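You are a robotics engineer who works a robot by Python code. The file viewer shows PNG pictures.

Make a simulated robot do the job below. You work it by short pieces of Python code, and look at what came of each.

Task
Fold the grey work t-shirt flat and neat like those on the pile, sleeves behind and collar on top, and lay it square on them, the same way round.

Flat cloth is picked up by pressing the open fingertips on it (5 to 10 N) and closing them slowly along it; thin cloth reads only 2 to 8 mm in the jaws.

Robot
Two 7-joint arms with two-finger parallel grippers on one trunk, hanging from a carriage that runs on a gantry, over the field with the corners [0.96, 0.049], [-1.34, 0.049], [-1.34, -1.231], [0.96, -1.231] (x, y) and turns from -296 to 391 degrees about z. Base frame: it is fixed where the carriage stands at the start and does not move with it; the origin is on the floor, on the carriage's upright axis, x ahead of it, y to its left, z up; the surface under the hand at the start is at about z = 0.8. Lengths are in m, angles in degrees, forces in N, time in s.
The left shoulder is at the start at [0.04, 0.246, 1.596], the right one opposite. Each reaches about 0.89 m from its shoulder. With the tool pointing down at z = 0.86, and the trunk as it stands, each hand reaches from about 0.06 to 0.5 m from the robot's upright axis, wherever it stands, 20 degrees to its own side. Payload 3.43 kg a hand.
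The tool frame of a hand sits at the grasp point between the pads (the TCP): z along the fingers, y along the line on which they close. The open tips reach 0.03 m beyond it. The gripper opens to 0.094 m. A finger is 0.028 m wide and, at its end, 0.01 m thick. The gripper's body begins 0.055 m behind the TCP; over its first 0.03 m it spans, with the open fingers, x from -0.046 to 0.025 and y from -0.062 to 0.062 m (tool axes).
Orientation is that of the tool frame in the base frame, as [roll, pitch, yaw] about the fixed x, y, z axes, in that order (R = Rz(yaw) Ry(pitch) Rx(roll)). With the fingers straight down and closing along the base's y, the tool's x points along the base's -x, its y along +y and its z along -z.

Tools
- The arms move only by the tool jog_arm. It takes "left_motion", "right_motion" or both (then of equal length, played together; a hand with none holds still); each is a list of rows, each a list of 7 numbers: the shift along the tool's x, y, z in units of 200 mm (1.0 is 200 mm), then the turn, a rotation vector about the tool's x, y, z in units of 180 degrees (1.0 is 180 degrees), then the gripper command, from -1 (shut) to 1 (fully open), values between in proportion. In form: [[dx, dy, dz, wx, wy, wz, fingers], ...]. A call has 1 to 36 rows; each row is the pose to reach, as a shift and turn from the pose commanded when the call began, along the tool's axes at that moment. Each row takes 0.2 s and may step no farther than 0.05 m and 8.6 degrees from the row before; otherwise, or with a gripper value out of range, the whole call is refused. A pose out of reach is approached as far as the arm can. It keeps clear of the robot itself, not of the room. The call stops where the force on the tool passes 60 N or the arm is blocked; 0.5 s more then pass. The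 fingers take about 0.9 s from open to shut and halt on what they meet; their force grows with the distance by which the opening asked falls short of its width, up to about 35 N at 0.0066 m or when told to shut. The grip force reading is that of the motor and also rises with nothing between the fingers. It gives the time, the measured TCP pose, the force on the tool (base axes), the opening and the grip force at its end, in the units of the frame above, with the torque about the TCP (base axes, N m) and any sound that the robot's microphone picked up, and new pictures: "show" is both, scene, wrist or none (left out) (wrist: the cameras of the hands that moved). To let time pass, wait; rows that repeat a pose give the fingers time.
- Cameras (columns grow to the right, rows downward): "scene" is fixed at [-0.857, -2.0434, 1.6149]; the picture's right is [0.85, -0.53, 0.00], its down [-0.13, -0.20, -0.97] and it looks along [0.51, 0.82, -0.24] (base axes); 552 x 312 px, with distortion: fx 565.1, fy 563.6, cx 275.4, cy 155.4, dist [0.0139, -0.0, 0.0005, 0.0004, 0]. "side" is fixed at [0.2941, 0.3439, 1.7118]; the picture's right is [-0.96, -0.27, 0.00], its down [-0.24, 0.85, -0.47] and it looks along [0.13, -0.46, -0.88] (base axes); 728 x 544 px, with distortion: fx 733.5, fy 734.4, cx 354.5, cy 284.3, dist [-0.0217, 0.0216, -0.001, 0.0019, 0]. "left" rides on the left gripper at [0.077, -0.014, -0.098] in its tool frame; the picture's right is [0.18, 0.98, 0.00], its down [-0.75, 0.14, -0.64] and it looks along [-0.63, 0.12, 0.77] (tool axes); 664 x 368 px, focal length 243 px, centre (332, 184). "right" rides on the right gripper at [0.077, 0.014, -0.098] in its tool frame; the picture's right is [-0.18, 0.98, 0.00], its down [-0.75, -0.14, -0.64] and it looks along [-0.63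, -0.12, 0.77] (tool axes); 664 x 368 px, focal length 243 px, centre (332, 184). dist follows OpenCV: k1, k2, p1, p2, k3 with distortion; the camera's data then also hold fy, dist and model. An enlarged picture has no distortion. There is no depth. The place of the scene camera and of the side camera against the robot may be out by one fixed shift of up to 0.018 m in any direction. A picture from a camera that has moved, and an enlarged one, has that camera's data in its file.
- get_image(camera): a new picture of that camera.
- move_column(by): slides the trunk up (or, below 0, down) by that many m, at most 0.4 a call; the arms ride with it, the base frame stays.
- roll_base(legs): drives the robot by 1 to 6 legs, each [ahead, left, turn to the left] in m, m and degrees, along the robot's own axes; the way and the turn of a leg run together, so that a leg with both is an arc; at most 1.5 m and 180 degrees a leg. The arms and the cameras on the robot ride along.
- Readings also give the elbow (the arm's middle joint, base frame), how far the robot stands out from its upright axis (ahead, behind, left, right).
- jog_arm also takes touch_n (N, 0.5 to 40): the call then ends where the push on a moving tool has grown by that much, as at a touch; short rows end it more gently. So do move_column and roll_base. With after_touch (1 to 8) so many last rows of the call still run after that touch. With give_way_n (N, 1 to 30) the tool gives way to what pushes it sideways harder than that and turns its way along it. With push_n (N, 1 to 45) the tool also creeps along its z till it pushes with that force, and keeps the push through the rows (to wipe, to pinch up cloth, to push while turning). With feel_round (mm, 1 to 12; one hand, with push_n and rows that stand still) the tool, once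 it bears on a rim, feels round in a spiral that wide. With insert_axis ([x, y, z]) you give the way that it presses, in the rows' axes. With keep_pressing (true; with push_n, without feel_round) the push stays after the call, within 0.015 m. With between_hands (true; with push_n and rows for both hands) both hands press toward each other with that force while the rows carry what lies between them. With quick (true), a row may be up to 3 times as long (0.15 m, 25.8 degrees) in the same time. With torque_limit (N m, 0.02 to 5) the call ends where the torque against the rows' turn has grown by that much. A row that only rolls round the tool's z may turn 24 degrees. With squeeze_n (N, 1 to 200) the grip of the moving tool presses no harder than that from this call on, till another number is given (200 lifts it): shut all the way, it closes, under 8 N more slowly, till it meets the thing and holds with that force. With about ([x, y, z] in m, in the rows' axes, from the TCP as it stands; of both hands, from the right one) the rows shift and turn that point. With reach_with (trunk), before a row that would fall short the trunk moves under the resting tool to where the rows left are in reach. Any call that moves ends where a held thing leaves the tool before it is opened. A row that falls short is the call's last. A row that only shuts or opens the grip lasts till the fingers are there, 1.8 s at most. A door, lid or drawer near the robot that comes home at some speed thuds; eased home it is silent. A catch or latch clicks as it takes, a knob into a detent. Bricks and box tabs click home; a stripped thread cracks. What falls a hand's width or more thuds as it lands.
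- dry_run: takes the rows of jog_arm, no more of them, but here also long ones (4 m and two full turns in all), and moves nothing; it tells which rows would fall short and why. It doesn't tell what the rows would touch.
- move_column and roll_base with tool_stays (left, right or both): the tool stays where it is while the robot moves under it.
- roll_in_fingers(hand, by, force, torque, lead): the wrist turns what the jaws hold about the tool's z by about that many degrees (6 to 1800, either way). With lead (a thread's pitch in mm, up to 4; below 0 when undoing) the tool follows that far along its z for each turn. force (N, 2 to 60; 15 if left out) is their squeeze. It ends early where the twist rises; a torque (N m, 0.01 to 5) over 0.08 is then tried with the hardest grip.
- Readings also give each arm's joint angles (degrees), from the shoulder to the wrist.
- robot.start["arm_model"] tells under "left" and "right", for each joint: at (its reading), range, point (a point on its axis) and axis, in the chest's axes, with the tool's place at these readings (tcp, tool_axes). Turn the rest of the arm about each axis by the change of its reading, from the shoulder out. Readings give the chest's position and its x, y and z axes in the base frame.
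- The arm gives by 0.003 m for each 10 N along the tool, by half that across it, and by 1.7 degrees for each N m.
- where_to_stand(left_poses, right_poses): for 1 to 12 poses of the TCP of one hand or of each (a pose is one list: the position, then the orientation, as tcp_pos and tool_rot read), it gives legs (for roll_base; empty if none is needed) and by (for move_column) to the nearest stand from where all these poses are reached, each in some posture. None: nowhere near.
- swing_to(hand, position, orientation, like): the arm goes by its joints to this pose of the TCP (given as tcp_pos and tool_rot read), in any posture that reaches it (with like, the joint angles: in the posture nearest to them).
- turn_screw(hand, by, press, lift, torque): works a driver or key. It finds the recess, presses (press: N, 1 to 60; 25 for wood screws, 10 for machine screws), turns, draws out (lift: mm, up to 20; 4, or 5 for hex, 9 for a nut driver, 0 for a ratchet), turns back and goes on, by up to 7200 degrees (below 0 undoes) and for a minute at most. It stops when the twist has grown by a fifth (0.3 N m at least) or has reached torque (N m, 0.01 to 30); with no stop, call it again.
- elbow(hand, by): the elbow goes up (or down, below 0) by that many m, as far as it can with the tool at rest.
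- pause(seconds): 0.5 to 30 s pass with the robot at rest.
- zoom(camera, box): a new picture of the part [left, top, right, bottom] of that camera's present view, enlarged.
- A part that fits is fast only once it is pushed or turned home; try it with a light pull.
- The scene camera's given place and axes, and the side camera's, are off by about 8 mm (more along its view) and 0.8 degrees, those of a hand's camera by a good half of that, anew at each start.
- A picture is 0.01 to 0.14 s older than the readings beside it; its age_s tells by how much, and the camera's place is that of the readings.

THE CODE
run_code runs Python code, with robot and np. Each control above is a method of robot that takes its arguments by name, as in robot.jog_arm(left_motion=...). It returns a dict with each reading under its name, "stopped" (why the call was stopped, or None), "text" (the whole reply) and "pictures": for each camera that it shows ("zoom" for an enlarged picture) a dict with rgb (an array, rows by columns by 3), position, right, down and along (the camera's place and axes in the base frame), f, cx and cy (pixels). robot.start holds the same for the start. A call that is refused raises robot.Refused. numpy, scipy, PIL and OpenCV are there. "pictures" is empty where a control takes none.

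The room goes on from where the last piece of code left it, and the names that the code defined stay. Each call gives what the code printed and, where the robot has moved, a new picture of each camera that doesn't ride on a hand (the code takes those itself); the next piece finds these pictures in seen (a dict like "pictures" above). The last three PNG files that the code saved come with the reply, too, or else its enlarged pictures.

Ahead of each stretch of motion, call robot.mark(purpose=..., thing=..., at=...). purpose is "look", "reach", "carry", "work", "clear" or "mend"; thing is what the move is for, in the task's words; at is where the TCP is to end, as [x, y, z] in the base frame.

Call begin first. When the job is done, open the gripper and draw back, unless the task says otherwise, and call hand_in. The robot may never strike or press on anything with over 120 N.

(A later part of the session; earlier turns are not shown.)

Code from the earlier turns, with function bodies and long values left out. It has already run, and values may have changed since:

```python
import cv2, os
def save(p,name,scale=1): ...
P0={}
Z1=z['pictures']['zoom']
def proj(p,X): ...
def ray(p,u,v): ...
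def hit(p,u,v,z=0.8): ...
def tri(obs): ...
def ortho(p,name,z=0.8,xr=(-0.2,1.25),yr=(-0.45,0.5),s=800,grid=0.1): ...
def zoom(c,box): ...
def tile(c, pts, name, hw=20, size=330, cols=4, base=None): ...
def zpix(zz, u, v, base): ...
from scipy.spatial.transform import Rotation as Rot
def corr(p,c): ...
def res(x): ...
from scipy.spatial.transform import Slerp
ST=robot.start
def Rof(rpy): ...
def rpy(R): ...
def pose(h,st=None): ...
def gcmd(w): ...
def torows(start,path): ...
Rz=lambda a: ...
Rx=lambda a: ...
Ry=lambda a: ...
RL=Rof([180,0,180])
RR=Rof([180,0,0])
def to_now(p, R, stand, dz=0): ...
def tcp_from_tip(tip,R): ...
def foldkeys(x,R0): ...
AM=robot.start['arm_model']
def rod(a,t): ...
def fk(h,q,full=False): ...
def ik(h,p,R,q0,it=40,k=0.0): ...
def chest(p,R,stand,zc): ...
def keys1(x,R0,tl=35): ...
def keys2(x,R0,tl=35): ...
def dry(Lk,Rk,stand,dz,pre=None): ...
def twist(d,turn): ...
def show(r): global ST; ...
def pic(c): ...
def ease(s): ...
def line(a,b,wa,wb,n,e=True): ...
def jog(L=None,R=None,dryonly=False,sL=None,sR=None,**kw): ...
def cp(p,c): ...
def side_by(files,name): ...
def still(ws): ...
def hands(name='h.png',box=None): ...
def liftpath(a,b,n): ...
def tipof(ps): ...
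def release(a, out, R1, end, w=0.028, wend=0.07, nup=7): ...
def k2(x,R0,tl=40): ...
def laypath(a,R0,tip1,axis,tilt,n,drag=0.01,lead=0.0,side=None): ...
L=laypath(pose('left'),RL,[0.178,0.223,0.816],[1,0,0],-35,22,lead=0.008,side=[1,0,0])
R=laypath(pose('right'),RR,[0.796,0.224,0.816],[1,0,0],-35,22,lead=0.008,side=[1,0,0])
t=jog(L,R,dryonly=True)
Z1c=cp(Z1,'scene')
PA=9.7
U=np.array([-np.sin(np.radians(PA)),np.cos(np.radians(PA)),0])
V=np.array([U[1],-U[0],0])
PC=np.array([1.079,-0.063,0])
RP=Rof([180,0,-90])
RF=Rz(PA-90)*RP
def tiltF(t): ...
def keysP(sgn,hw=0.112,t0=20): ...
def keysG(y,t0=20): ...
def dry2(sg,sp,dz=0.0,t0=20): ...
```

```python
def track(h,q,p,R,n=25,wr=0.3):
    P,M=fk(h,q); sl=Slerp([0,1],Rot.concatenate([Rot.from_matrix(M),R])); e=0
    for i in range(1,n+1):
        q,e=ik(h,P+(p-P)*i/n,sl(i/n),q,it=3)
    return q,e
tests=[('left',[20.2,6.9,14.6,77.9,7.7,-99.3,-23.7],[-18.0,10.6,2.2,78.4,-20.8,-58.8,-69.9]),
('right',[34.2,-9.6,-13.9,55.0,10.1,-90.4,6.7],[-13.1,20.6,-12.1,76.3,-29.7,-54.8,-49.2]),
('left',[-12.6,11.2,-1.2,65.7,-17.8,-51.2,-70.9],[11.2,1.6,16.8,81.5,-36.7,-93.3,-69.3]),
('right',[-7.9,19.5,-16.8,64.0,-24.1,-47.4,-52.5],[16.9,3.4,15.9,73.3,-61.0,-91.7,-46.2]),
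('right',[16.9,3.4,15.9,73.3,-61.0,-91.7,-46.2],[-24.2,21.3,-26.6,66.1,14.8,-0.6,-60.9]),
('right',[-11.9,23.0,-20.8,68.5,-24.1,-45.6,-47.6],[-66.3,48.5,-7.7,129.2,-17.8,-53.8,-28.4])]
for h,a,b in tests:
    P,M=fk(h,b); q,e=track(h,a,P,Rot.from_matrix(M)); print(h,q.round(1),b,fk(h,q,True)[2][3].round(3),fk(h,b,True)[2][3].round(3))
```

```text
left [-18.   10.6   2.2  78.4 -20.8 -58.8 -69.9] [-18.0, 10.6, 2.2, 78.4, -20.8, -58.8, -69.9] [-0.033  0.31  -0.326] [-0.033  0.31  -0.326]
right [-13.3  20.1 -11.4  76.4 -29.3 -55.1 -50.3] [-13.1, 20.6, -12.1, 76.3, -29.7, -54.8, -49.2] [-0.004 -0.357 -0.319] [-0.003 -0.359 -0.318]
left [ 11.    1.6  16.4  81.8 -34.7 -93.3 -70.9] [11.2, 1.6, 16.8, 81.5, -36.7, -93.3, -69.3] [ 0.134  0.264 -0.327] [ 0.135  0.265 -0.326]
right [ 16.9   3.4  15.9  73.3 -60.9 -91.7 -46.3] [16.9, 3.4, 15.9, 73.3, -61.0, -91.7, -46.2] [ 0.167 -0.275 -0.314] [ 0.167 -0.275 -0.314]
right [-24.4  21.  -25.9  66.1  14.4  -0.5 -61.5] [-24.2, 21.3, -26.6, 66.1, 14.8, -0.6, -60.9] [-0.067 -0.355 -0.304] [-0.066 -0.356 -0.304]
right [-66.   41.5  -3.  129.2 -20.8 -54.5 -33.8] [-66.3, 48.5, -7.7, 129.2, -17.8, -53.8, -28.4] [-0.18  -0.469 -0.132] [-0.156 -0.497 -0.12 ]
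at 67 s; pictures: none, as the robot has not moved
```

```python
ZC=1.596
def simseq(h,q,keys,stand,n=6,zc=ZC):
    out=[]
    for p,R in keys:
        pc,Rc=chest(p,R,stand,zc); P,M=fk(h,q); sl=Slerp([0,1],Rot.concatenate([Rot.from_matrix(M),Rc]))
        for i in range(1,n+1):
            q,e=ik(h,P+(pc-P)*i/n,sl(i/n),q,it=4); pts=fk(h,q,True)[2]
            out.append((q.copy(),e,pts[3].copy(),Rz(stand[2]).apply(pts[3])+[stand[0],stand[1],zc]))
    return q,out
def metr(h,out):
    rg=np.array(AM[h]['range']); Qs=np.array([o[0] for o in out]); mg=np.minimum(Qs-rg[:,0],rg[:,1]-Qs).min(0)
    return dict(err=round(max(o[1] for o in out),3),marg=round(mg.min()),j=int(mg.argmin())+1,elb_lat=round(min(abs(o[2][1]) for o in out),2),elb_x=round(max(o[3][0] for o in out),2))
qs={h:np.array(ST[h+'_joint angles']) for h in('left','right')}
st0=tuple(ST['robot x, y, heading'])
pre={}
for h,x,R0 in(('left',0.178,RL),('right',0.797,RR)):
    pre[h],o=simseq(h,qs[h],[(np.array([x,0.27,0.88]),Rx(-25)*R0),(np.array([x,0.26,0.93]),Rx(-10)*R0)],st0); print(h,pre[h].round(0),metr(h,o))
ends={}
for sg in [(0.80,0.0,160),(0.78,-0.03,155),(0.80,0.04,168),(0.76,0.0,160),(0.76,-0.07,148)]:
    ends[sg]={}
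    for h,y in(('left',-0.008),('right',0.216)):
        ends[sg][h],o=simseq(h,pre[h],keysG(y),sg); print(sg,h,ends[sg][h].round(0),metr(h,o))
```

```text
left [-13.   4.  13.  84. -29. -80. -73.] {'err': np.float64(0.0), 'marg': 27, 'j': 2, 'elb_lat': np.float64(0.28), 'elb_x': np.float64(0.21)}
right [  2.  29. -22.  74. -67. -56. -10.] {'err': np.float64(0.0), 'marg': 7, 'j': 4, 'elb_lat': np.float64(0.3), 'elb_x': np.float64(0.89)}
(0.8, 0.0, 160) left [   1.   16.  -28.  127.   -3. -107.  -38.] {'err': np.float64(0.0), 'marg': 8, 'j': 6, 'elb_lat': np.float64(0.24), 'elb_x': np.float64(0.73)}
(0.8, 0.0, 160) right [   9.   -1.  -27.  111.    7. -100.   91.] {'err': np.float64(0.0), 'marg': 15, 'j': 6, 'elb_lat': np.float64(0.2), 'elb_x': np.float64(0.86)}
(0.78, -0.03, 155) left [   1.   20.  -33.  130.    1. -109.  -30.] {'err': np.float64(0.0), 'marg': 6, 'j': 6, 'elb_lat': np.float64(0.24), 'elb_x': np.float64(0.7)}
(0.78, -0.03, 155) right [   8.   -3.  -25.  111.    4. -100.   87.] {'err': np.float64(0.0), 'marg': 15, 'j': 6, 'elb_lat': np.float64(0.2), 'elb_x': np.float64(0.87)}
(0.8, 0.04, 168) left [   1.   12.  -26.  126.   -6. -106.  -44.] {'err': np.float64(0.0), 'marg': 9, 'j': 6, 'elb_lat': np.float64(0.24), 'elb_x': np.float64(0.76)}
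(0.8, 0.04, 168) right [   7.    5.  -29.  116.   10. -101.   99.] {'err': np.float64(0.0), 'marg': 14, 'j': 6, 'elb_lat': np.float64(0.21), 'elb_x': np.float64(0.84)}
(0.76, 0.0, 160) left [  -0.   21.  -35.  132.    0. -109.  -32.] {'err': np.float64(0.0), 'marg': 6, 'j': 6, 'elb_lat': np.float64(0.25), 'elb_x': np.float64(0.71)}
(0.76, 0.0, 160) right [   4.    3.  -28.  118.    7. -101.   92.] {'err': np.float64(0.0), 'marg': 14, 'j': 6, 'elb_lat': np.float64(0.22), 'elb_x': np.float64(0.84)}
(0.76, -0.07, 148) left [   4.   25.  -39.  131.    6. -112.  -22.] {'err': np.float64(0.0), 'marg': 3, 'j': 6, 'elb_lat': np.float64(0.23), 'elb_x': np.float64(0.65)}
(0.76, -0.07, 148) right [  9.  -7. -22. 108.   0. -99.  80.] {'err': np.float64(0.0), 'marg': 16, 'j': 6, 'elb_lat': np.float64(0.19), 'elb_x': np.float64(0.89)}
at 67 s; pictures: none, as the robot has not moved
```

```python
sg=(0.80,0.0,160)
for hd in (60,70,78,85):
  for xr in (0.86,0.91,0.95):
    for yr in (-0.42,-0.5):
        sp=(xr,yr,hd); s=''
        for h,sgn in(('left',-1),('right',1)):
            q,o=simseq(h,ends[sg][h],keysP(sgn),sp,n=4); s+=' '+str(list(metr(h,o).values())).replace('np.float64','')
        print(sp,s)
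```

```text
(0.86, -0.42, 60)  [(0.0), 6, 6, (0.16), (0.79)] [(0.0), 6, 2, (0.14), (1.11)]
(0.86, -0.5, 60)  [(0.0), 8, 6, (0.2), (0.77)] [(0.0), 2, 2, (0.12), (1.12)]
(0.91, -0.42, 60)  [(0.0), 6, 6, (0.2), (0.81)] [(0.0), 5, 2, (0.13), (1.16)]
(0.91, -0.5, 60)  [(0.0), 8, 6, (0.24), (0.79)] [(0.011), 0, 2, (0.11), (1.16)]
(0.95, -0.42, 60)  [(0.0), 7, 6, (0.23), (0.82)] [(0.0), 3, 2, (0.12), (1.2)]
(0.95, -0.5, 60)  [(0.0), 8, 6, (0.26), (0.81)] [(0.043), 0, 2, (0.1), (1.2)]
(0.86, -0.42, 70)  [(0.0), 7, 6, (0.14), (0.77)] [(0.0), 3, 2, (0.14), (1.1)]
(0.86, -0.5, 70)  [(0.0), 8, 6, (0.17), (0.75)] [(0.0), 10, 2, (0.17), (1.12)]
(0.91, -0.42, 70)  [(0.0), 7, 6, (0.18), (0.79)] [(0.0), 9, 2, (0.17), (1.16)]
(0.91, -0.5, 70)  [(0.0), 8, 6, (0.21), (0.77)] [(0.0), 8, 2, (0.15), (1.15)]
(0.95, -0.42, 70)  [(0.0), 8, 6, (0.21), (0.8)] [(0.0), 10, 2, (0.16), (1.2)]
(0.95, -0.5, 70)  [(0.0), 8, 6, (0.24), (0.79)] [(0.0), 6, 2, (0.14), (1.19)]
(0.86, -0.42, 78)  [(0.0), 7, 2, (0.13), (0.76)] [(0.023), 0, 2, (0.13), (1.1)]
(0.86, -0.5, 78)  [(0.0), 8, 6, (0.15), (0.75)] [(0.0), 4, 2, (0.16), (1.11)]
(0.91, -0.42, 78)  [(0.0), 8, 6, (0.17), (0.77)] [(0.0), 3, 2, (0.14), (1.15)]
(0.91, -0.5, 78)  [(0.0), 8, 6, (0.19), (0.76)] [(0.0), 10, 2, (0.18), (1.15)]
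(0.95, -0.42, 78)  [(0.0), 8, 6, (0.2), (0.79)] [(0.0), 13, 2, (0.19), (1.19)]
(0.95, -0.5, 78)  [(0.0), 9, 6, (0.22), (0.77)] [(0.0), 12, 2, (0.18), (1.19)]
(0.86, -0.42, 85)  [(0.0), 5, 2, (0.12), (0.75)] [(0.062), 0, 2, (0.13), (1.1)]
(0.86, -0.5, 85)  [(0.0), 6, 2, (0.12), (0.75)] [(0.01), 0, 2, (0.14), (1.11)]
(0.91, -0.42, 85)  [(0.0), 8, 6, (0.16), (0.76)] [(0.015), 0, 2, (0.13), (1.14)]
(0.91, -0.5, 85)  [(0.0), 8, 6, (0.18), (0.75)] [(0.0), 3, 2, (0.14), (1.15)]
(0.95, -0.42, 85)  [(0.0), 8, 6, (0.19), (0.78)] [(0.0), 6, 2, (0.16), (1.18)]
(0.95, -0.5, 85)  [(0.0), 9, 6, (0.21), (0.76)] [(0.0), 11, 2, (0.18), (1.18)]
at 67 s; pictures: none, as the robot has not moved
```

```python
SG=(0.80,0.0,160)
def release2(a,out,untilt,axis,end,w=0.028,wend=0.08,n=22):
    p,R=a; out=np.array(out,float); y=R.apply([0,1,0]); y=y if y[2]>0 else -y
    p1=p+y*(w-0.005)/2; t1=tipof((p1,R))
    P=[(p+y*0.004,R,0.016),(p1,R,w),(p1,R,w)]
    for d,h,k in [(0.008,0.002,0),(0.022,0.007,0.2),(0.038,0.015,0.5),(0.05,0.03,0.8),(0.055,0.055,1.1)]:
        Rk=Rot.from_rotvec(np.radians(untilt*k)*np.array(axis,float))*R
        P.append((tcp_from_tip(t1+out*d+[0,0,h],Rk),Rk,w))
    Q_=line((P[-1][0],P[-1][1]),end,w,wend,n,e=False); z0=P[-1][0][2]
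    for i,(q,Rq,wq) in enumerate(Q_):
        s=(i+1)/n; q[2]=z0+(end[0][2]-z0)*(1-(1-s)**3)
    return P+Q_
eL=to_now(np.array([0.48,-0.008,0.96]),RP,SG); eR=to_now(np.array([0.48,0.216,0.96]),RP,SG)
print(eL[0],rpy(eL[1]),eR[0],rpy(eR[1]))
L=release2(pose('left'),[0,1,0],12,[1,0,0],eL); R=release2(pose('right'),[0,1,0],12,[1,0,0],eR)
print([rpy(r_[1]).round(0).tolist() for r_ in R[7::4]], [r_[0].round(3).tolist() for r_ in R[7::4]])
t=jog(L,R,dryonly=True)
for h,Pth in(('left',L),('right',R)):
    q,o=simseq(h,np.array(ST[h+'_joint angles']),[(a,b) for a,b,c in Pth],tuple(ST['robot x, y, heading']),n=1); print(q.round(0),metr(h,o))
```

```text
[0.3792 0.2705 0.96  ] [ 180.     0.  -161.3] [0.5914 0.3424 0.96  ] [ 180.     0.  -161.3]
[[158.0, -0.0, -0.0], [161.0, -5.0, -29.0], [165.0, -9.0, -58.0], [171.0, -9.0, -88.0], [176.0, -7.0, -118.0], [179.0, -3.0, -147.0]] [[0.798, 0.281, 0.905], [0.76, 0.292, 0.93], [0.723, 0.303, 0.946], [0.685, 0.314, 0.955], [0.648, 0.326, 0.959], [0.61, 0.337, 0.96]]
every row is in reach
[-13.   7. -26.  92.  -3. -77. -40.] {'err': np.float64(0.0), 'marg': 23, 'j': 2, 'elb_lat': np.float64(0.25), 'elb_x': np.float64(0.24)}
[  0.   3. -25.  79. -14. -77. 109.] {'err': np.float64(0.0), 'marg': 5, 'j': 5, 'elb_lat': np.float64(0.25), 'elb_x': np.float64(0.85)}
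at 67 s; pictures: scene, side
```

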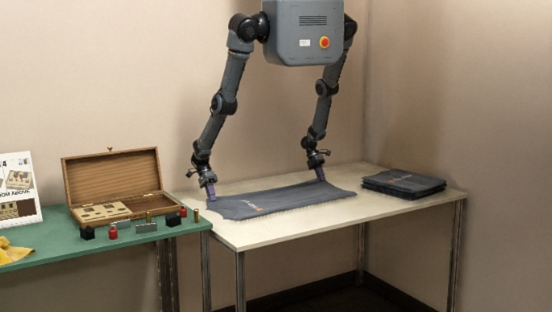

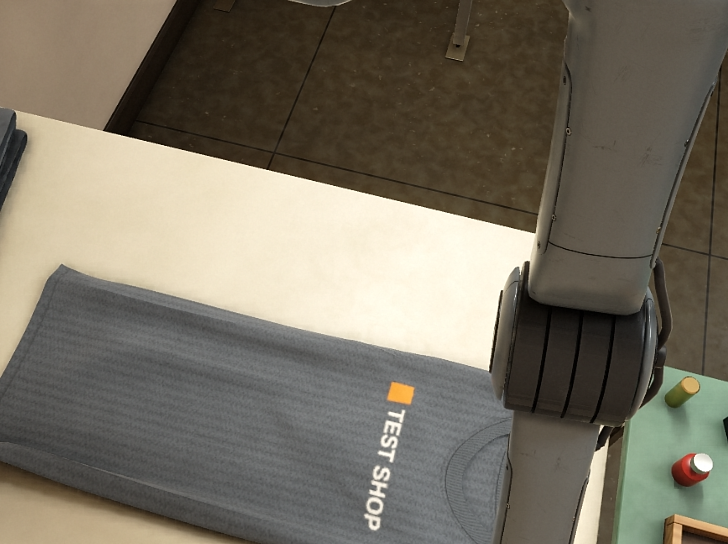

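```python
robot.mark(purpose='clear',thing='grey work t-shirt',at=list(map(float,eL[0])))
jog(L,R)
save(zoom('scene',[190,160,390,250]),'z.png',2)
ortho(cp(pic('side'),'side'),'o2.png',z=0.81,xr=(0.05,0.9),yr=(-0.2,0.35),s=1400,grid=0.05)
Q=hands()
```

```text
t 73.6 stopped None base [0.4894, -0.03, 88.7] chest z 1.5956
  left [0.3783, 0.2709, 0.9599] [-179.6, -0.1, -161.3] F [-1.2, -1.5, 0.9] open 0.0804 grip 0.0 q [-13.2, 6.3, -25.4, 91.9, -0.8, -77.6, -43.2]
  right [0.592, 0.3434, 0.9602] [-179.6, 0.1, -161.5] F [2.2, 0.3, 1.1] open 0.0797 grip 0.1 q [-2.1, -2.5, -23.7, 78.8, 15.2, -77.9, 79.0]
  >> ["left joints allow a turn about the tool's z of: [270.0, -100.0]", "right joints allow a turn about the tool's z of: [50.0, -360.0]"]
at 74 s; pictures: scene, side, z.png, o2.png, h.png
```

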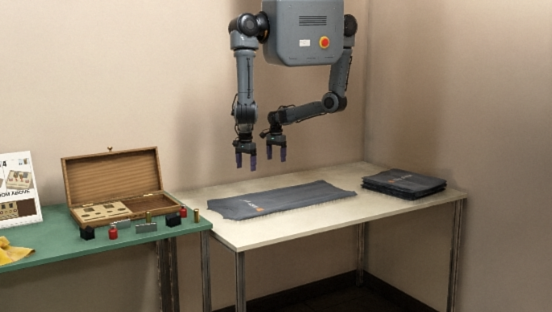

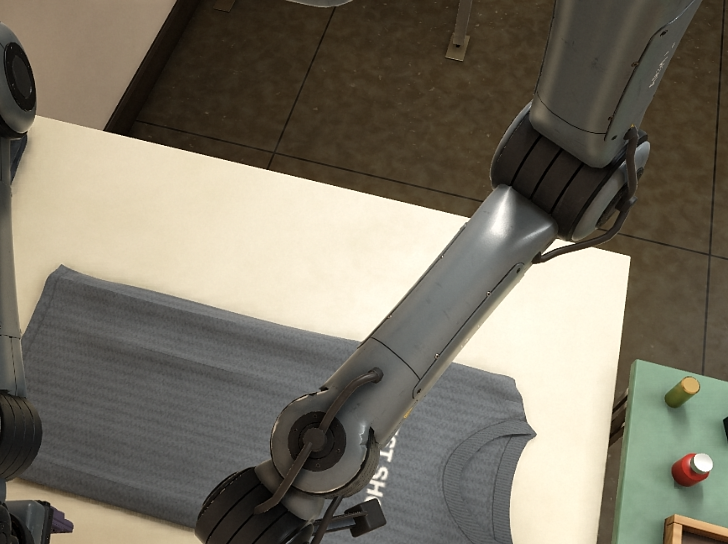

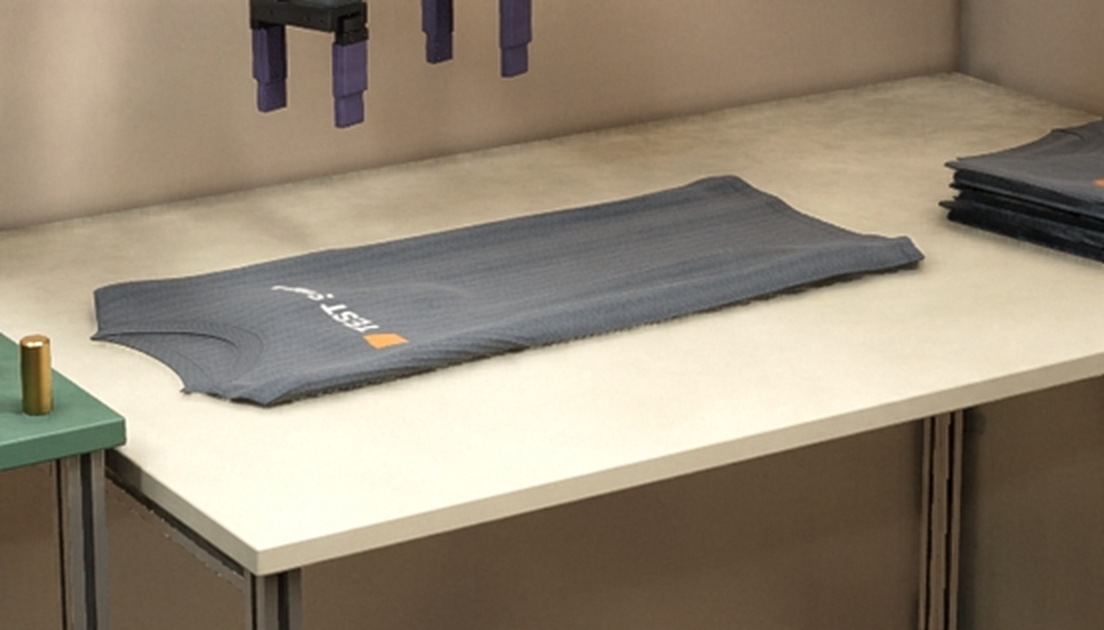

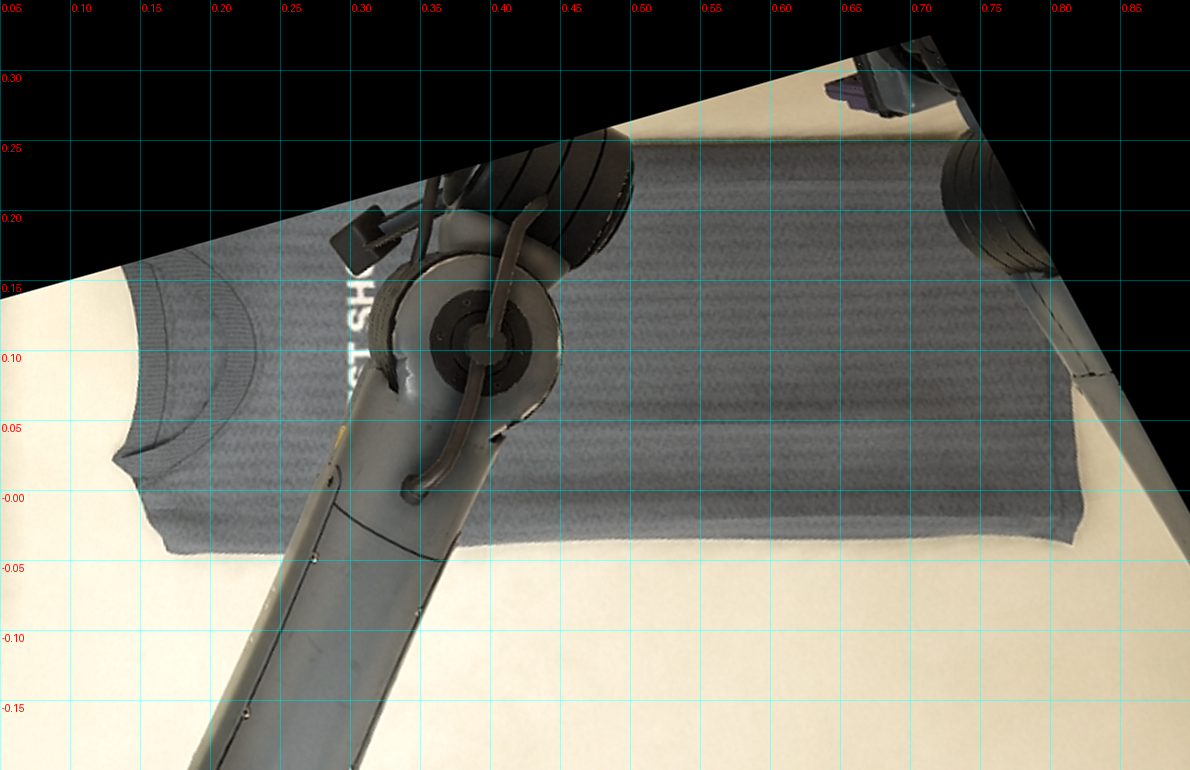

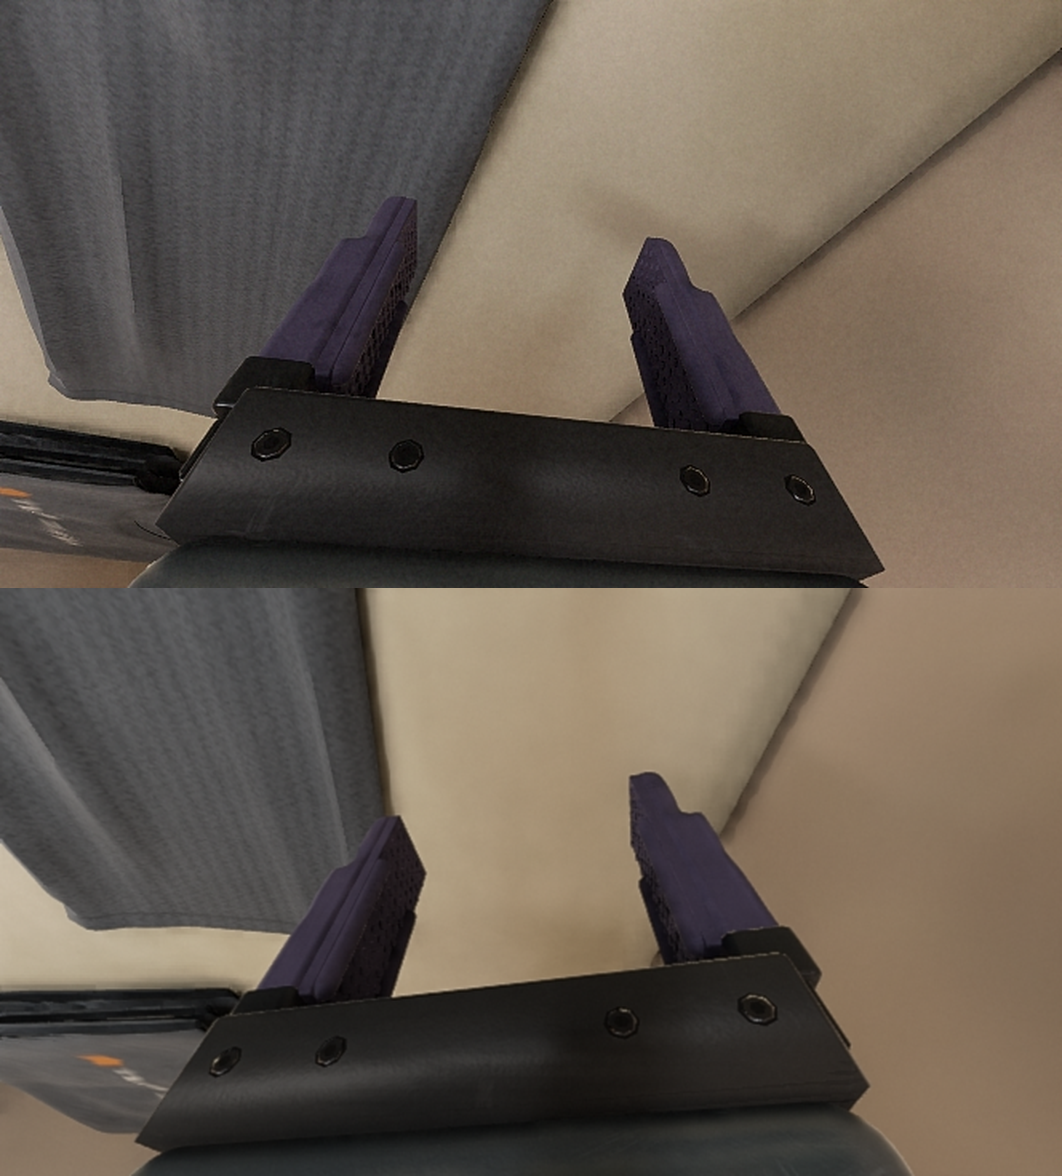

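```python
P4=dict(Q)
def leg_to(tx,ty,th):
    x,y,h=ST['robot x, y, heading']; d=Rz(-h).apply([tx-x,ty-y,0])[:2]; return twist(d,th-h)
robot.mark(purpose='reach',thing='grey work t-shirt',at=[0.48,-0.008,0.835])
lg=leg_to(*SG); print(lg)
r=robot.roll_base(legs=[lg]); show(r); print(r['text'][-200:])
P5=hands()
ortho(cp(pic('side'),'side'),'o2.png',z=0.81,xr=(0.05,0.9),yr=(-0.2,0.35),s=1400,grid=0.05)
```

```text
[-0.16065410837559022, -0.29182960307617367, 71.3]
t 77.2 stopped None base [0.8003, -0.0012, 160.0] chest z 1.5956
  left [0.4809, -0.0064, 0.9601] [-179.6, -0.1, -90.2] F [0.8, -1.2, -0.3] open 0.0804 grip 0.1 q [-13.2, 6.3, -25.4, 91.9, -0.8, -77.7, -43.2]
  right [0.4819, 0.2184, 0.9598] [180.0, 0.0, -90.1] F [1.0, 1.1, -0.5] open 0.0797 grip 0.0 q [-2.4, -2.5, -23.6, 79.1, 15.0, -77.4, 78.9]
8003, -0.0012, 160.0]
stands out: [0.43, 0.09, 0.34, 0.31]
chest position: [0.8017, 0.0003, 1.5956]
chest axes: [[-0.939, 0.344, 0.0002], [-0.344, -0.939, 0.0001], [0.0002, 0.0, 1.0]]
cut short: leg 1
at 77 s; pictures: scene, side, h.png, o2.png
```

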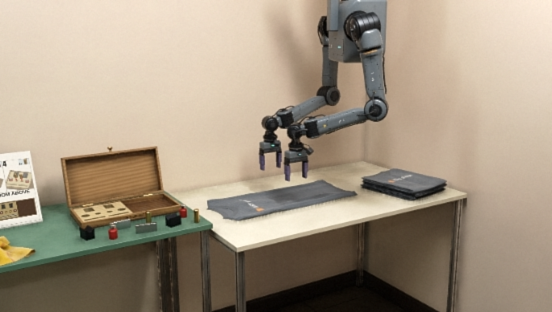

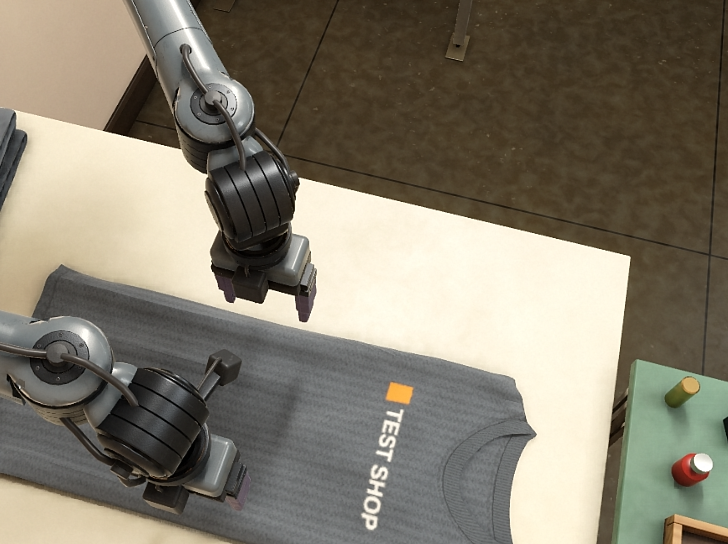

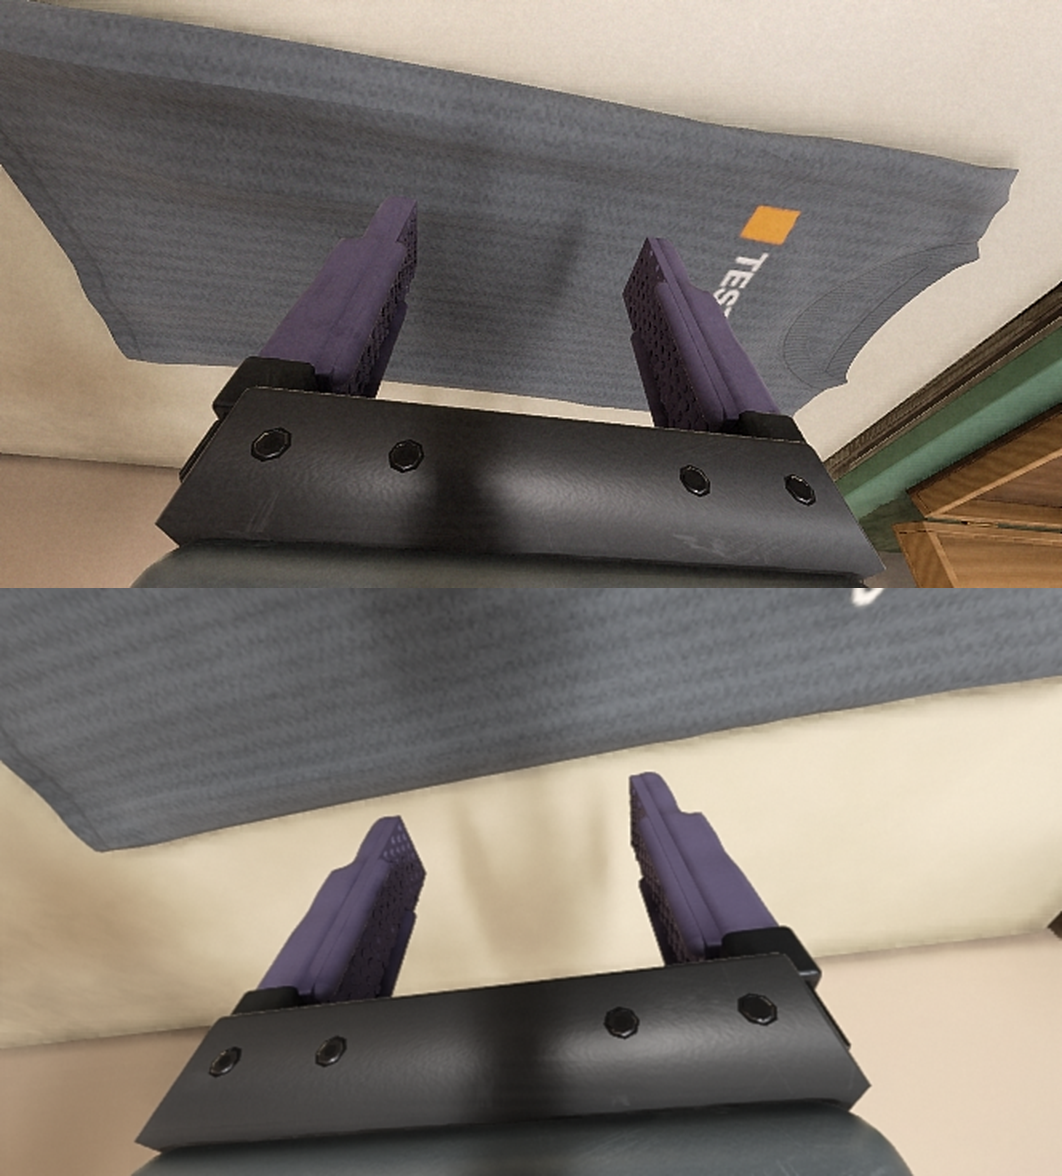

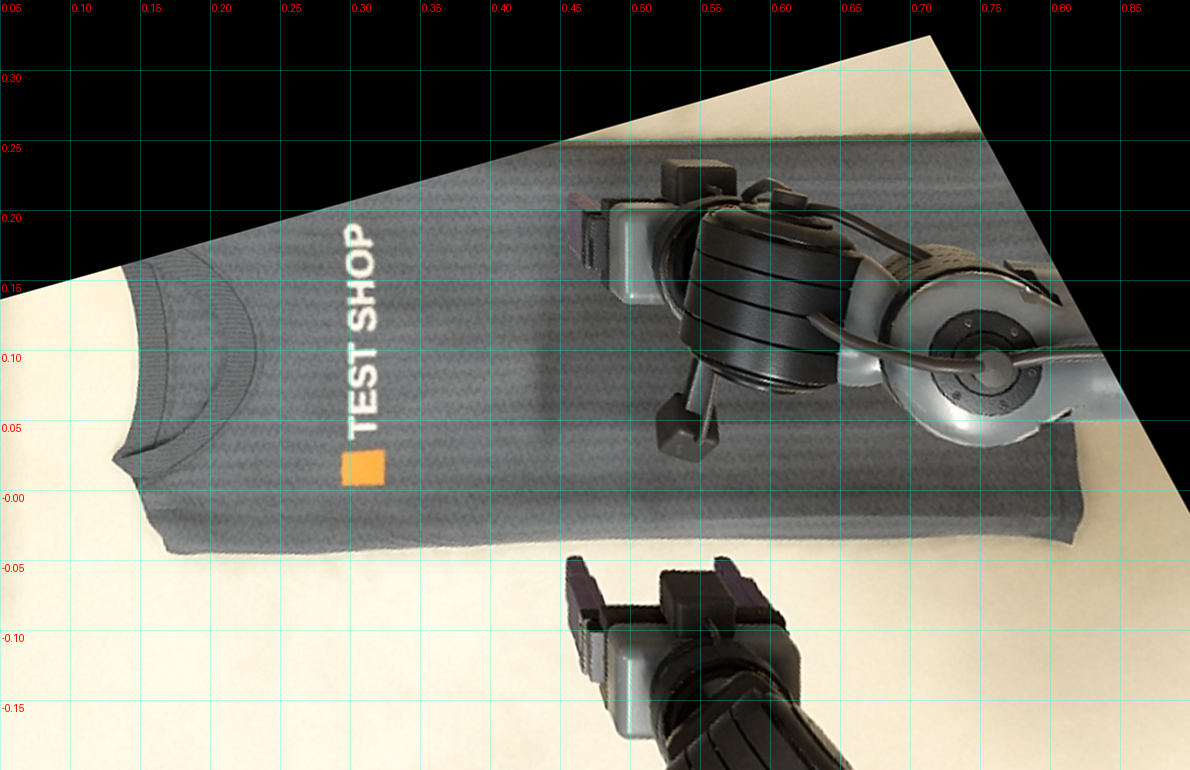

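```python
ortho(cp(P5['left'],'left'),'o1.png',z=0.81,xr=(0.05,0.9),yr=(-0.1,0.35),s=1400,grid=0.05)
ortho(cp(P5['right'],'right'),'o2.png',z=0.81,xr=(0.05,0.9),yr=(-0.1,0.35),s=1400,grid=0.05)
ortho(cp(P4['right'],'right'),'tmp/a.png',z=0.857,xr=(0.85,1.3),yr=(-0.32,0.18),s=1400,grid=0.05)
ortho(cp(P4['left'],'left'),'tmp/b.png',z=0.857,xr=(0.85,1.3),yr=(-0.32,0.18),s=1400,grid=0.05)
side_by(['tmp/a.png','tmp/b.png'],'o3.png')
for f in('tmp/a.png','tmp/b.png'): os.remove(f)
```

```text
at 77 s; pictures: o1.png, o2.png, o3.png
```

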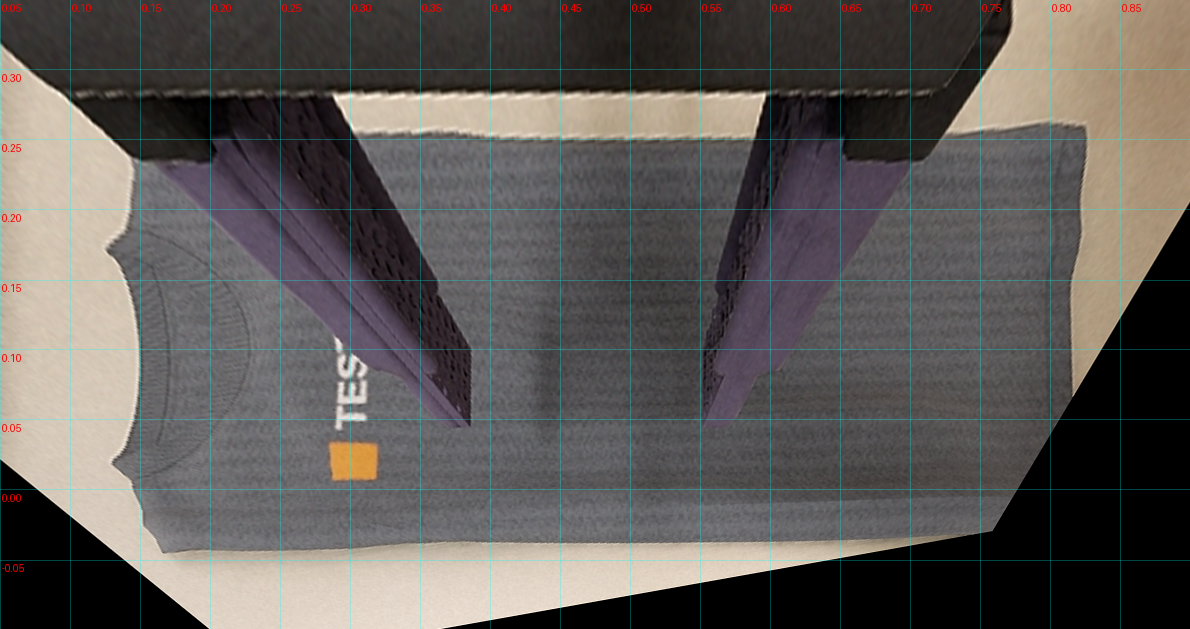

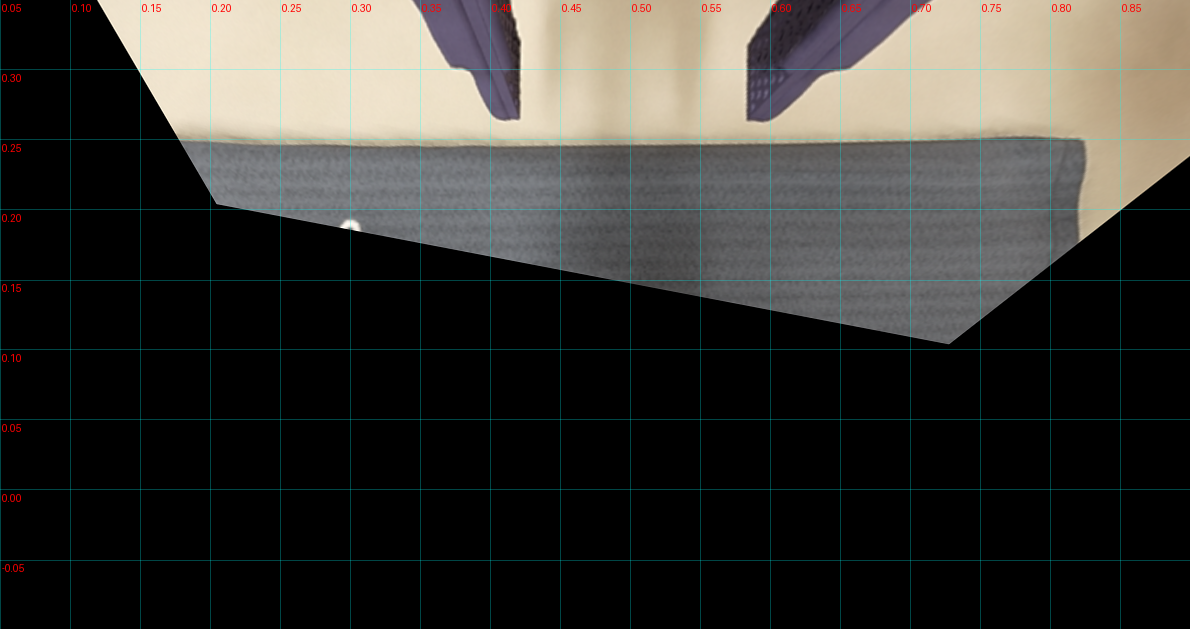

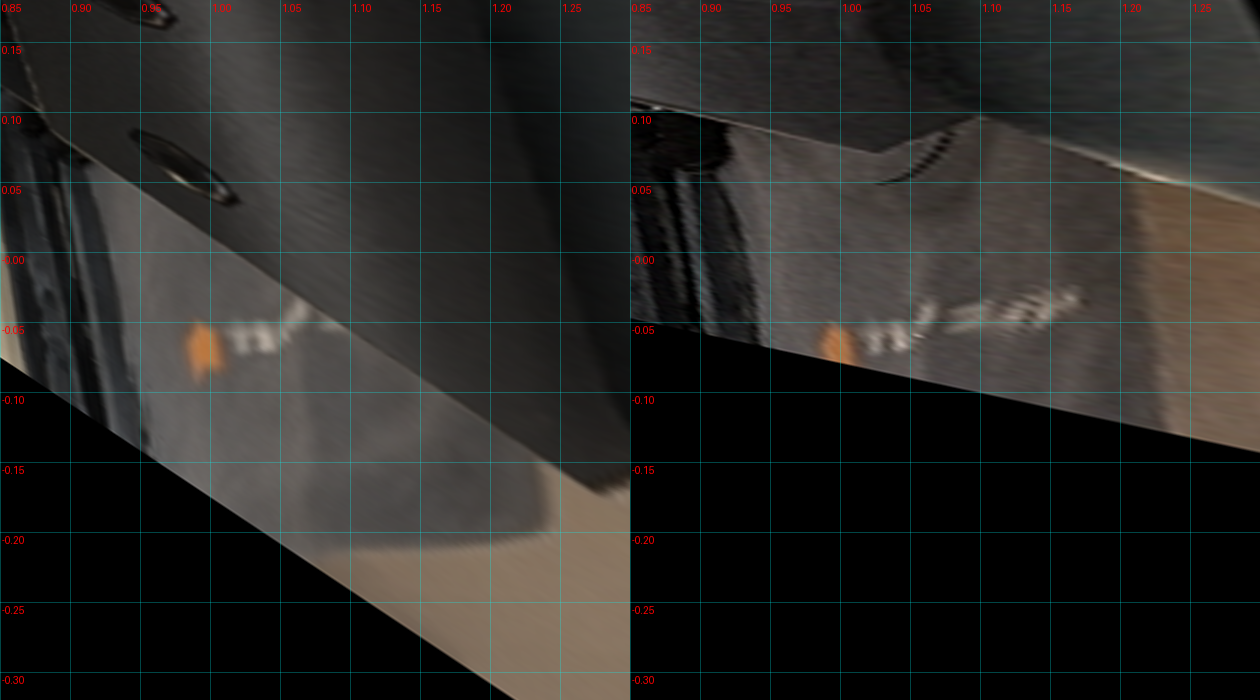

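```python
RG=Rz(0.8)*RP
tl=(np.array([0.4845,-0.011,0.838]),RG); tr=(np.array([0.4815,0.220,0.838]),RG)
robot.mark(purpose='reach',thing='grey work t-shirt',at=[0.4845,-0.011,0.836])
L=line(pose('left'),tl,0.08,0.08,8); R=line(pose('right'),tr,0.08,0.08,8)
t=jog(L,R,dryonly=True)
if 'every row' in t:
    jog(L,R)
    ws=[0.08]*5+list(np.linspace(0.08,0.02,10)[1:])+[0,0]
    r=robot.jog_arm(left_motion=still(ws),right_motion=still(ws),push_n=8.5); show(r)
    Q=hands(box=[166,40,498,224])
    save(zoom('scene',[190,160,390,250]),'z.png',2)
```

```text
every row is in reach
t 79.2 stopped None base [0.8005, -0.0011, 160.0] chest z 1.5956
  left [0.485, -0.0106, 0.8384] [-179.9, 0.0, -89.2] F [1.1, -1.3, 2.9] open 0.0804 grip 0.1 q [-4.4, 2.5, -26.7, 61.2, -0.5, -56.3, -41.9]
  right [0.4812, 0.2198, 0.838] [-179.8, 0.0, -89.1] F [0.4, 1.2, 2.6] open 0.0797 grip 0.1 q [9.8, -8.7, -16.3, 40.7, 9.0, -52.4, 79.5]
  >> ["left joints allow a turn about the tool's z of: [260.0, -60.0]", "right joints allow a turn about the tool's z of: [10.0, -360.0]"]
t 85.3 stopped None base [0.8005, -0.0011, 160.0] chest z 1.5956
  left [0.483, -0.0097, 0.8347] [179.9, 0.4, -89.2] F [-0.6, -1.7, 8.1] open 0.0084 grip 34.7 q [-3.9, 2.3, -26.6, 59.9, -0.8, -55.1, -41.8]
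  right [0.4792, 0.2204, 0.8352] [-179.9, -0.1, -89.0] F [0.7, -0.2, 7.7] open 0.0089 grip 34.9 q [10.6, -8.9, -15.7, 38.9, 8.7, -51.3, 79.3]
at 85 s; pictures: scene, side, h.png, z.png
```

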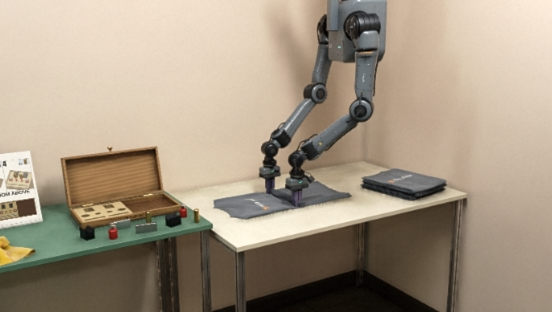

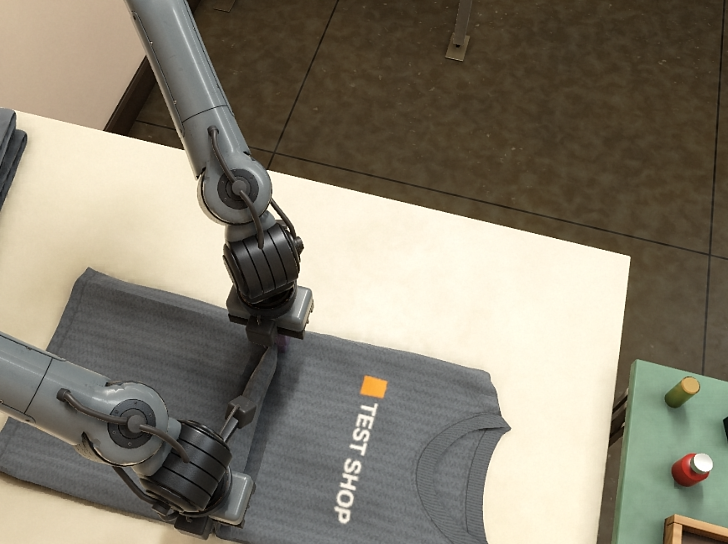

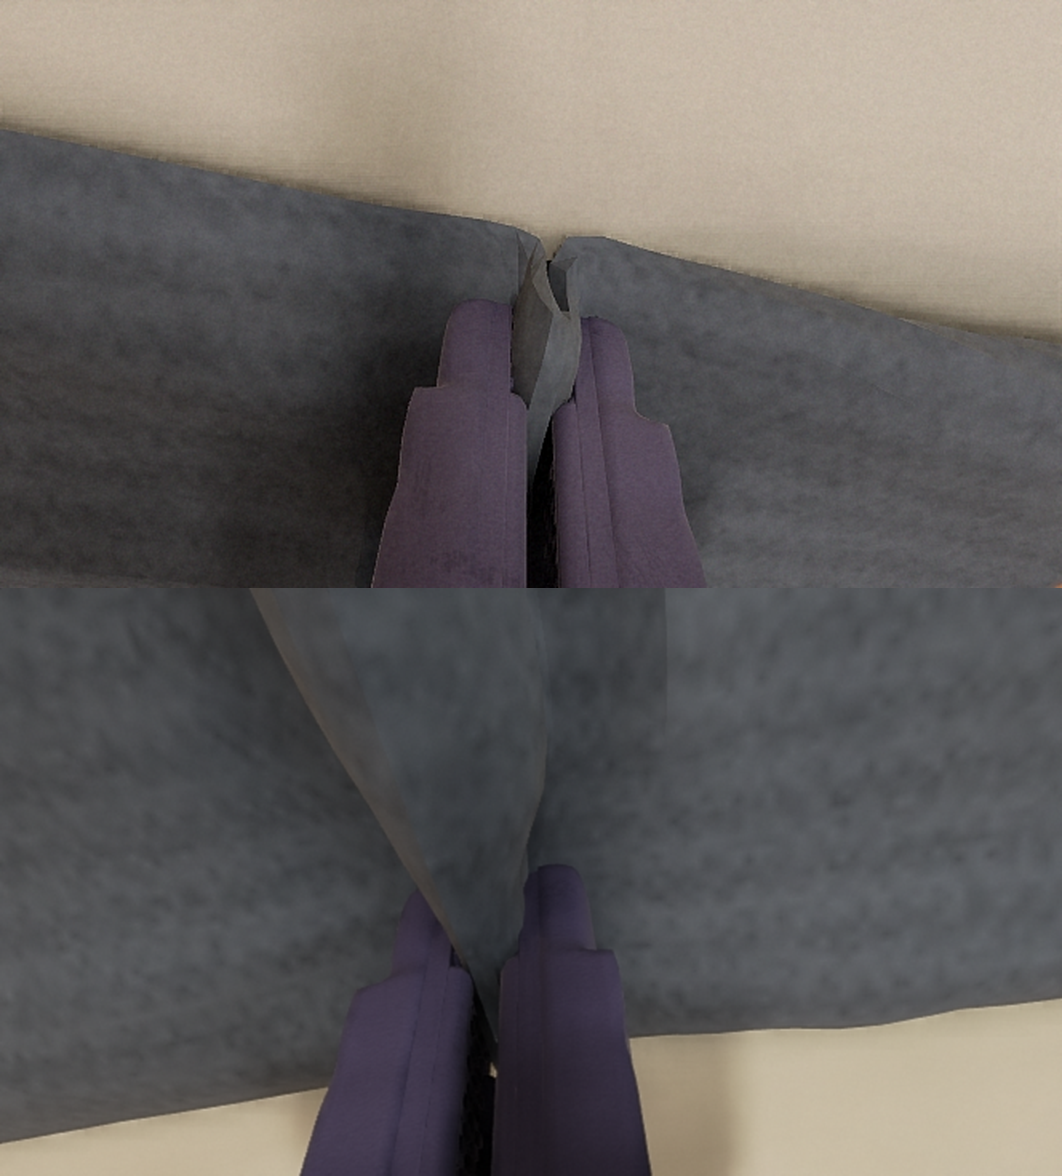

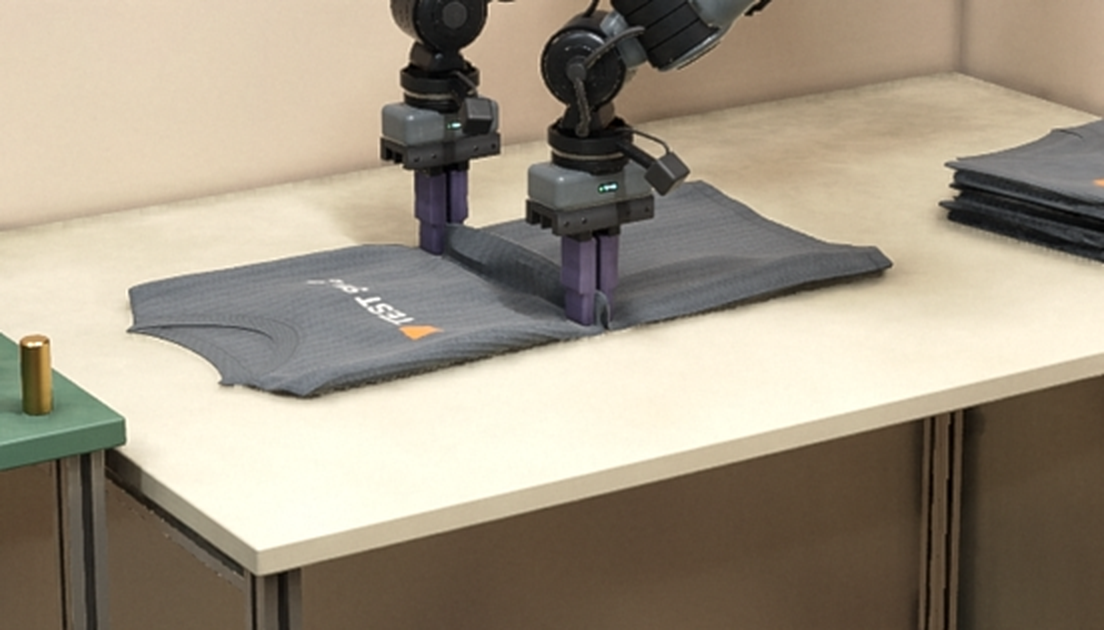

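```python
def lift3(a,dy,n=26,H=0.405,X=0.30,t0=20):
    t_=tipof(a); ax=RG.apply([0,1,0]); ax=ax if ax[0]<0 else -ax  # toward the collar
    ax[2]=0; rot=np.array([ax[1],-ax[0],0]); out=[]
    for i in range(1,n+1):
        s=i/n; s=0.45*s+0.55*ease(s); h=H*s
        d=1.12*max(0,h-0.006); d=d/(1+(d/X)**8)**(1/8)
        tip=t_+ax*d+[0,dy*min(1,i/3),h]
        R=Rot.from_rotvec(np.radians(t0*ease(min(1,s/0.8)))*rot)*RG
        out.append((tcp_from_tip(tip,R),R,0))
    return out
L=lift3(pose('left'),-0.002); R=lift3(pose('right'),0.002)
print([tipof(a[:2]).round(3).tolist() for a in L[::5]],L[-1][1].apply([0,0,1]))
t=jog(L,R,dryonly=True)
stn=tuple(ST['robot x, y, heading']); qe={}
for h,Pth in(('left',L),('right',R)):
    qe[h],o=simseq(h,np.array(ST[h+'_joint angles']),[(a,b) for a,b,c in Pth],stn,n=1); print(qe[h].round(0),metr(h,o))
for sp in [(0.92,-0.49,78),(0.92,-0.52,78),(0.93,-0.5,82),(0.9,-0.52,74),(0.94,-0.52,80)]:
    s=''
    for h,sgn in(('left',-1),('right',1)):
        q,o=simseq(h,qe[h],keysP(sgn,hw=0.117),sp,n=4); s+=' '+str(list(metr(h,o).values())).replace('np.float64','')
    LL=[L[i] for i in(3,8,13,18,25)]+[(*to_now(p,R_,sp),0) for p,R_ in keysP(-1,hw=0.117)]; RR_=[R[i] for i in(3,8,13,18,25)]+[(*to_now(p,R_,sp),0) for p,R_ in keysP(1,hw=0.117)]
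    print(sp,s); jog(LL,RR_,dryonly=True)
```

```text
[[0.481, -0.01, 0.813], [0.409, -0.013, 0.877], [0.307, -0.014, 0.968], [0.215, -0.015, 1.066], [0.188, -0.016, 1.153], [0.184, -0.016, 1.21]] [-0.342  -0.0048 -0.9397]
every row is in reach
[ 18.   6. -10. 100.  -9. -99. -51.] {'err': np.float64(0.0), 'marg': 16, 'j': 6, 'elb_lat': np.float64(0.25), 'elb_x': np.float64(0.68)}
[ 36. -15. -19.  66.  14. -85.  79.] {'err': np.float64(0.0), 'marg': 8, 'j': 2, 'elb_lat': np.float64(0.15), 'elb_x': np.float64(0.75)}
(0.92, -0.49, 78)  [(0.0), 15, 6, (0.2), (0.76)] [(0.0), 4, 2, (0.15), (1.15)]
every row is in reach
(0.92, -0.52, 78)  [(0.0), 16, 6, (0.21), (0.75)] [(0.0), 7, 2, (0.16), (1.15)]
every row is in reach
(0.93, -0.5, 82)  [(0.0), 16, 6, (0.2), (0.75)] [(0.0), 2, 2, (0.14), (1.16)]
every row is in reach
(0.9, -0.52, 74)  [(0.0), 16, 6, (0.2), (0.75)] [(0.0), 8, 2, (0.15), (1.14)]
every row is in reach
(0.94, -0.52, 80)  [(0.0), 16, 6, (0.22), (0.75)] [(0.0), 7, 2, (0.16), (1.17)]
every row is in reach
at 85 s; pictures: scene, side
```

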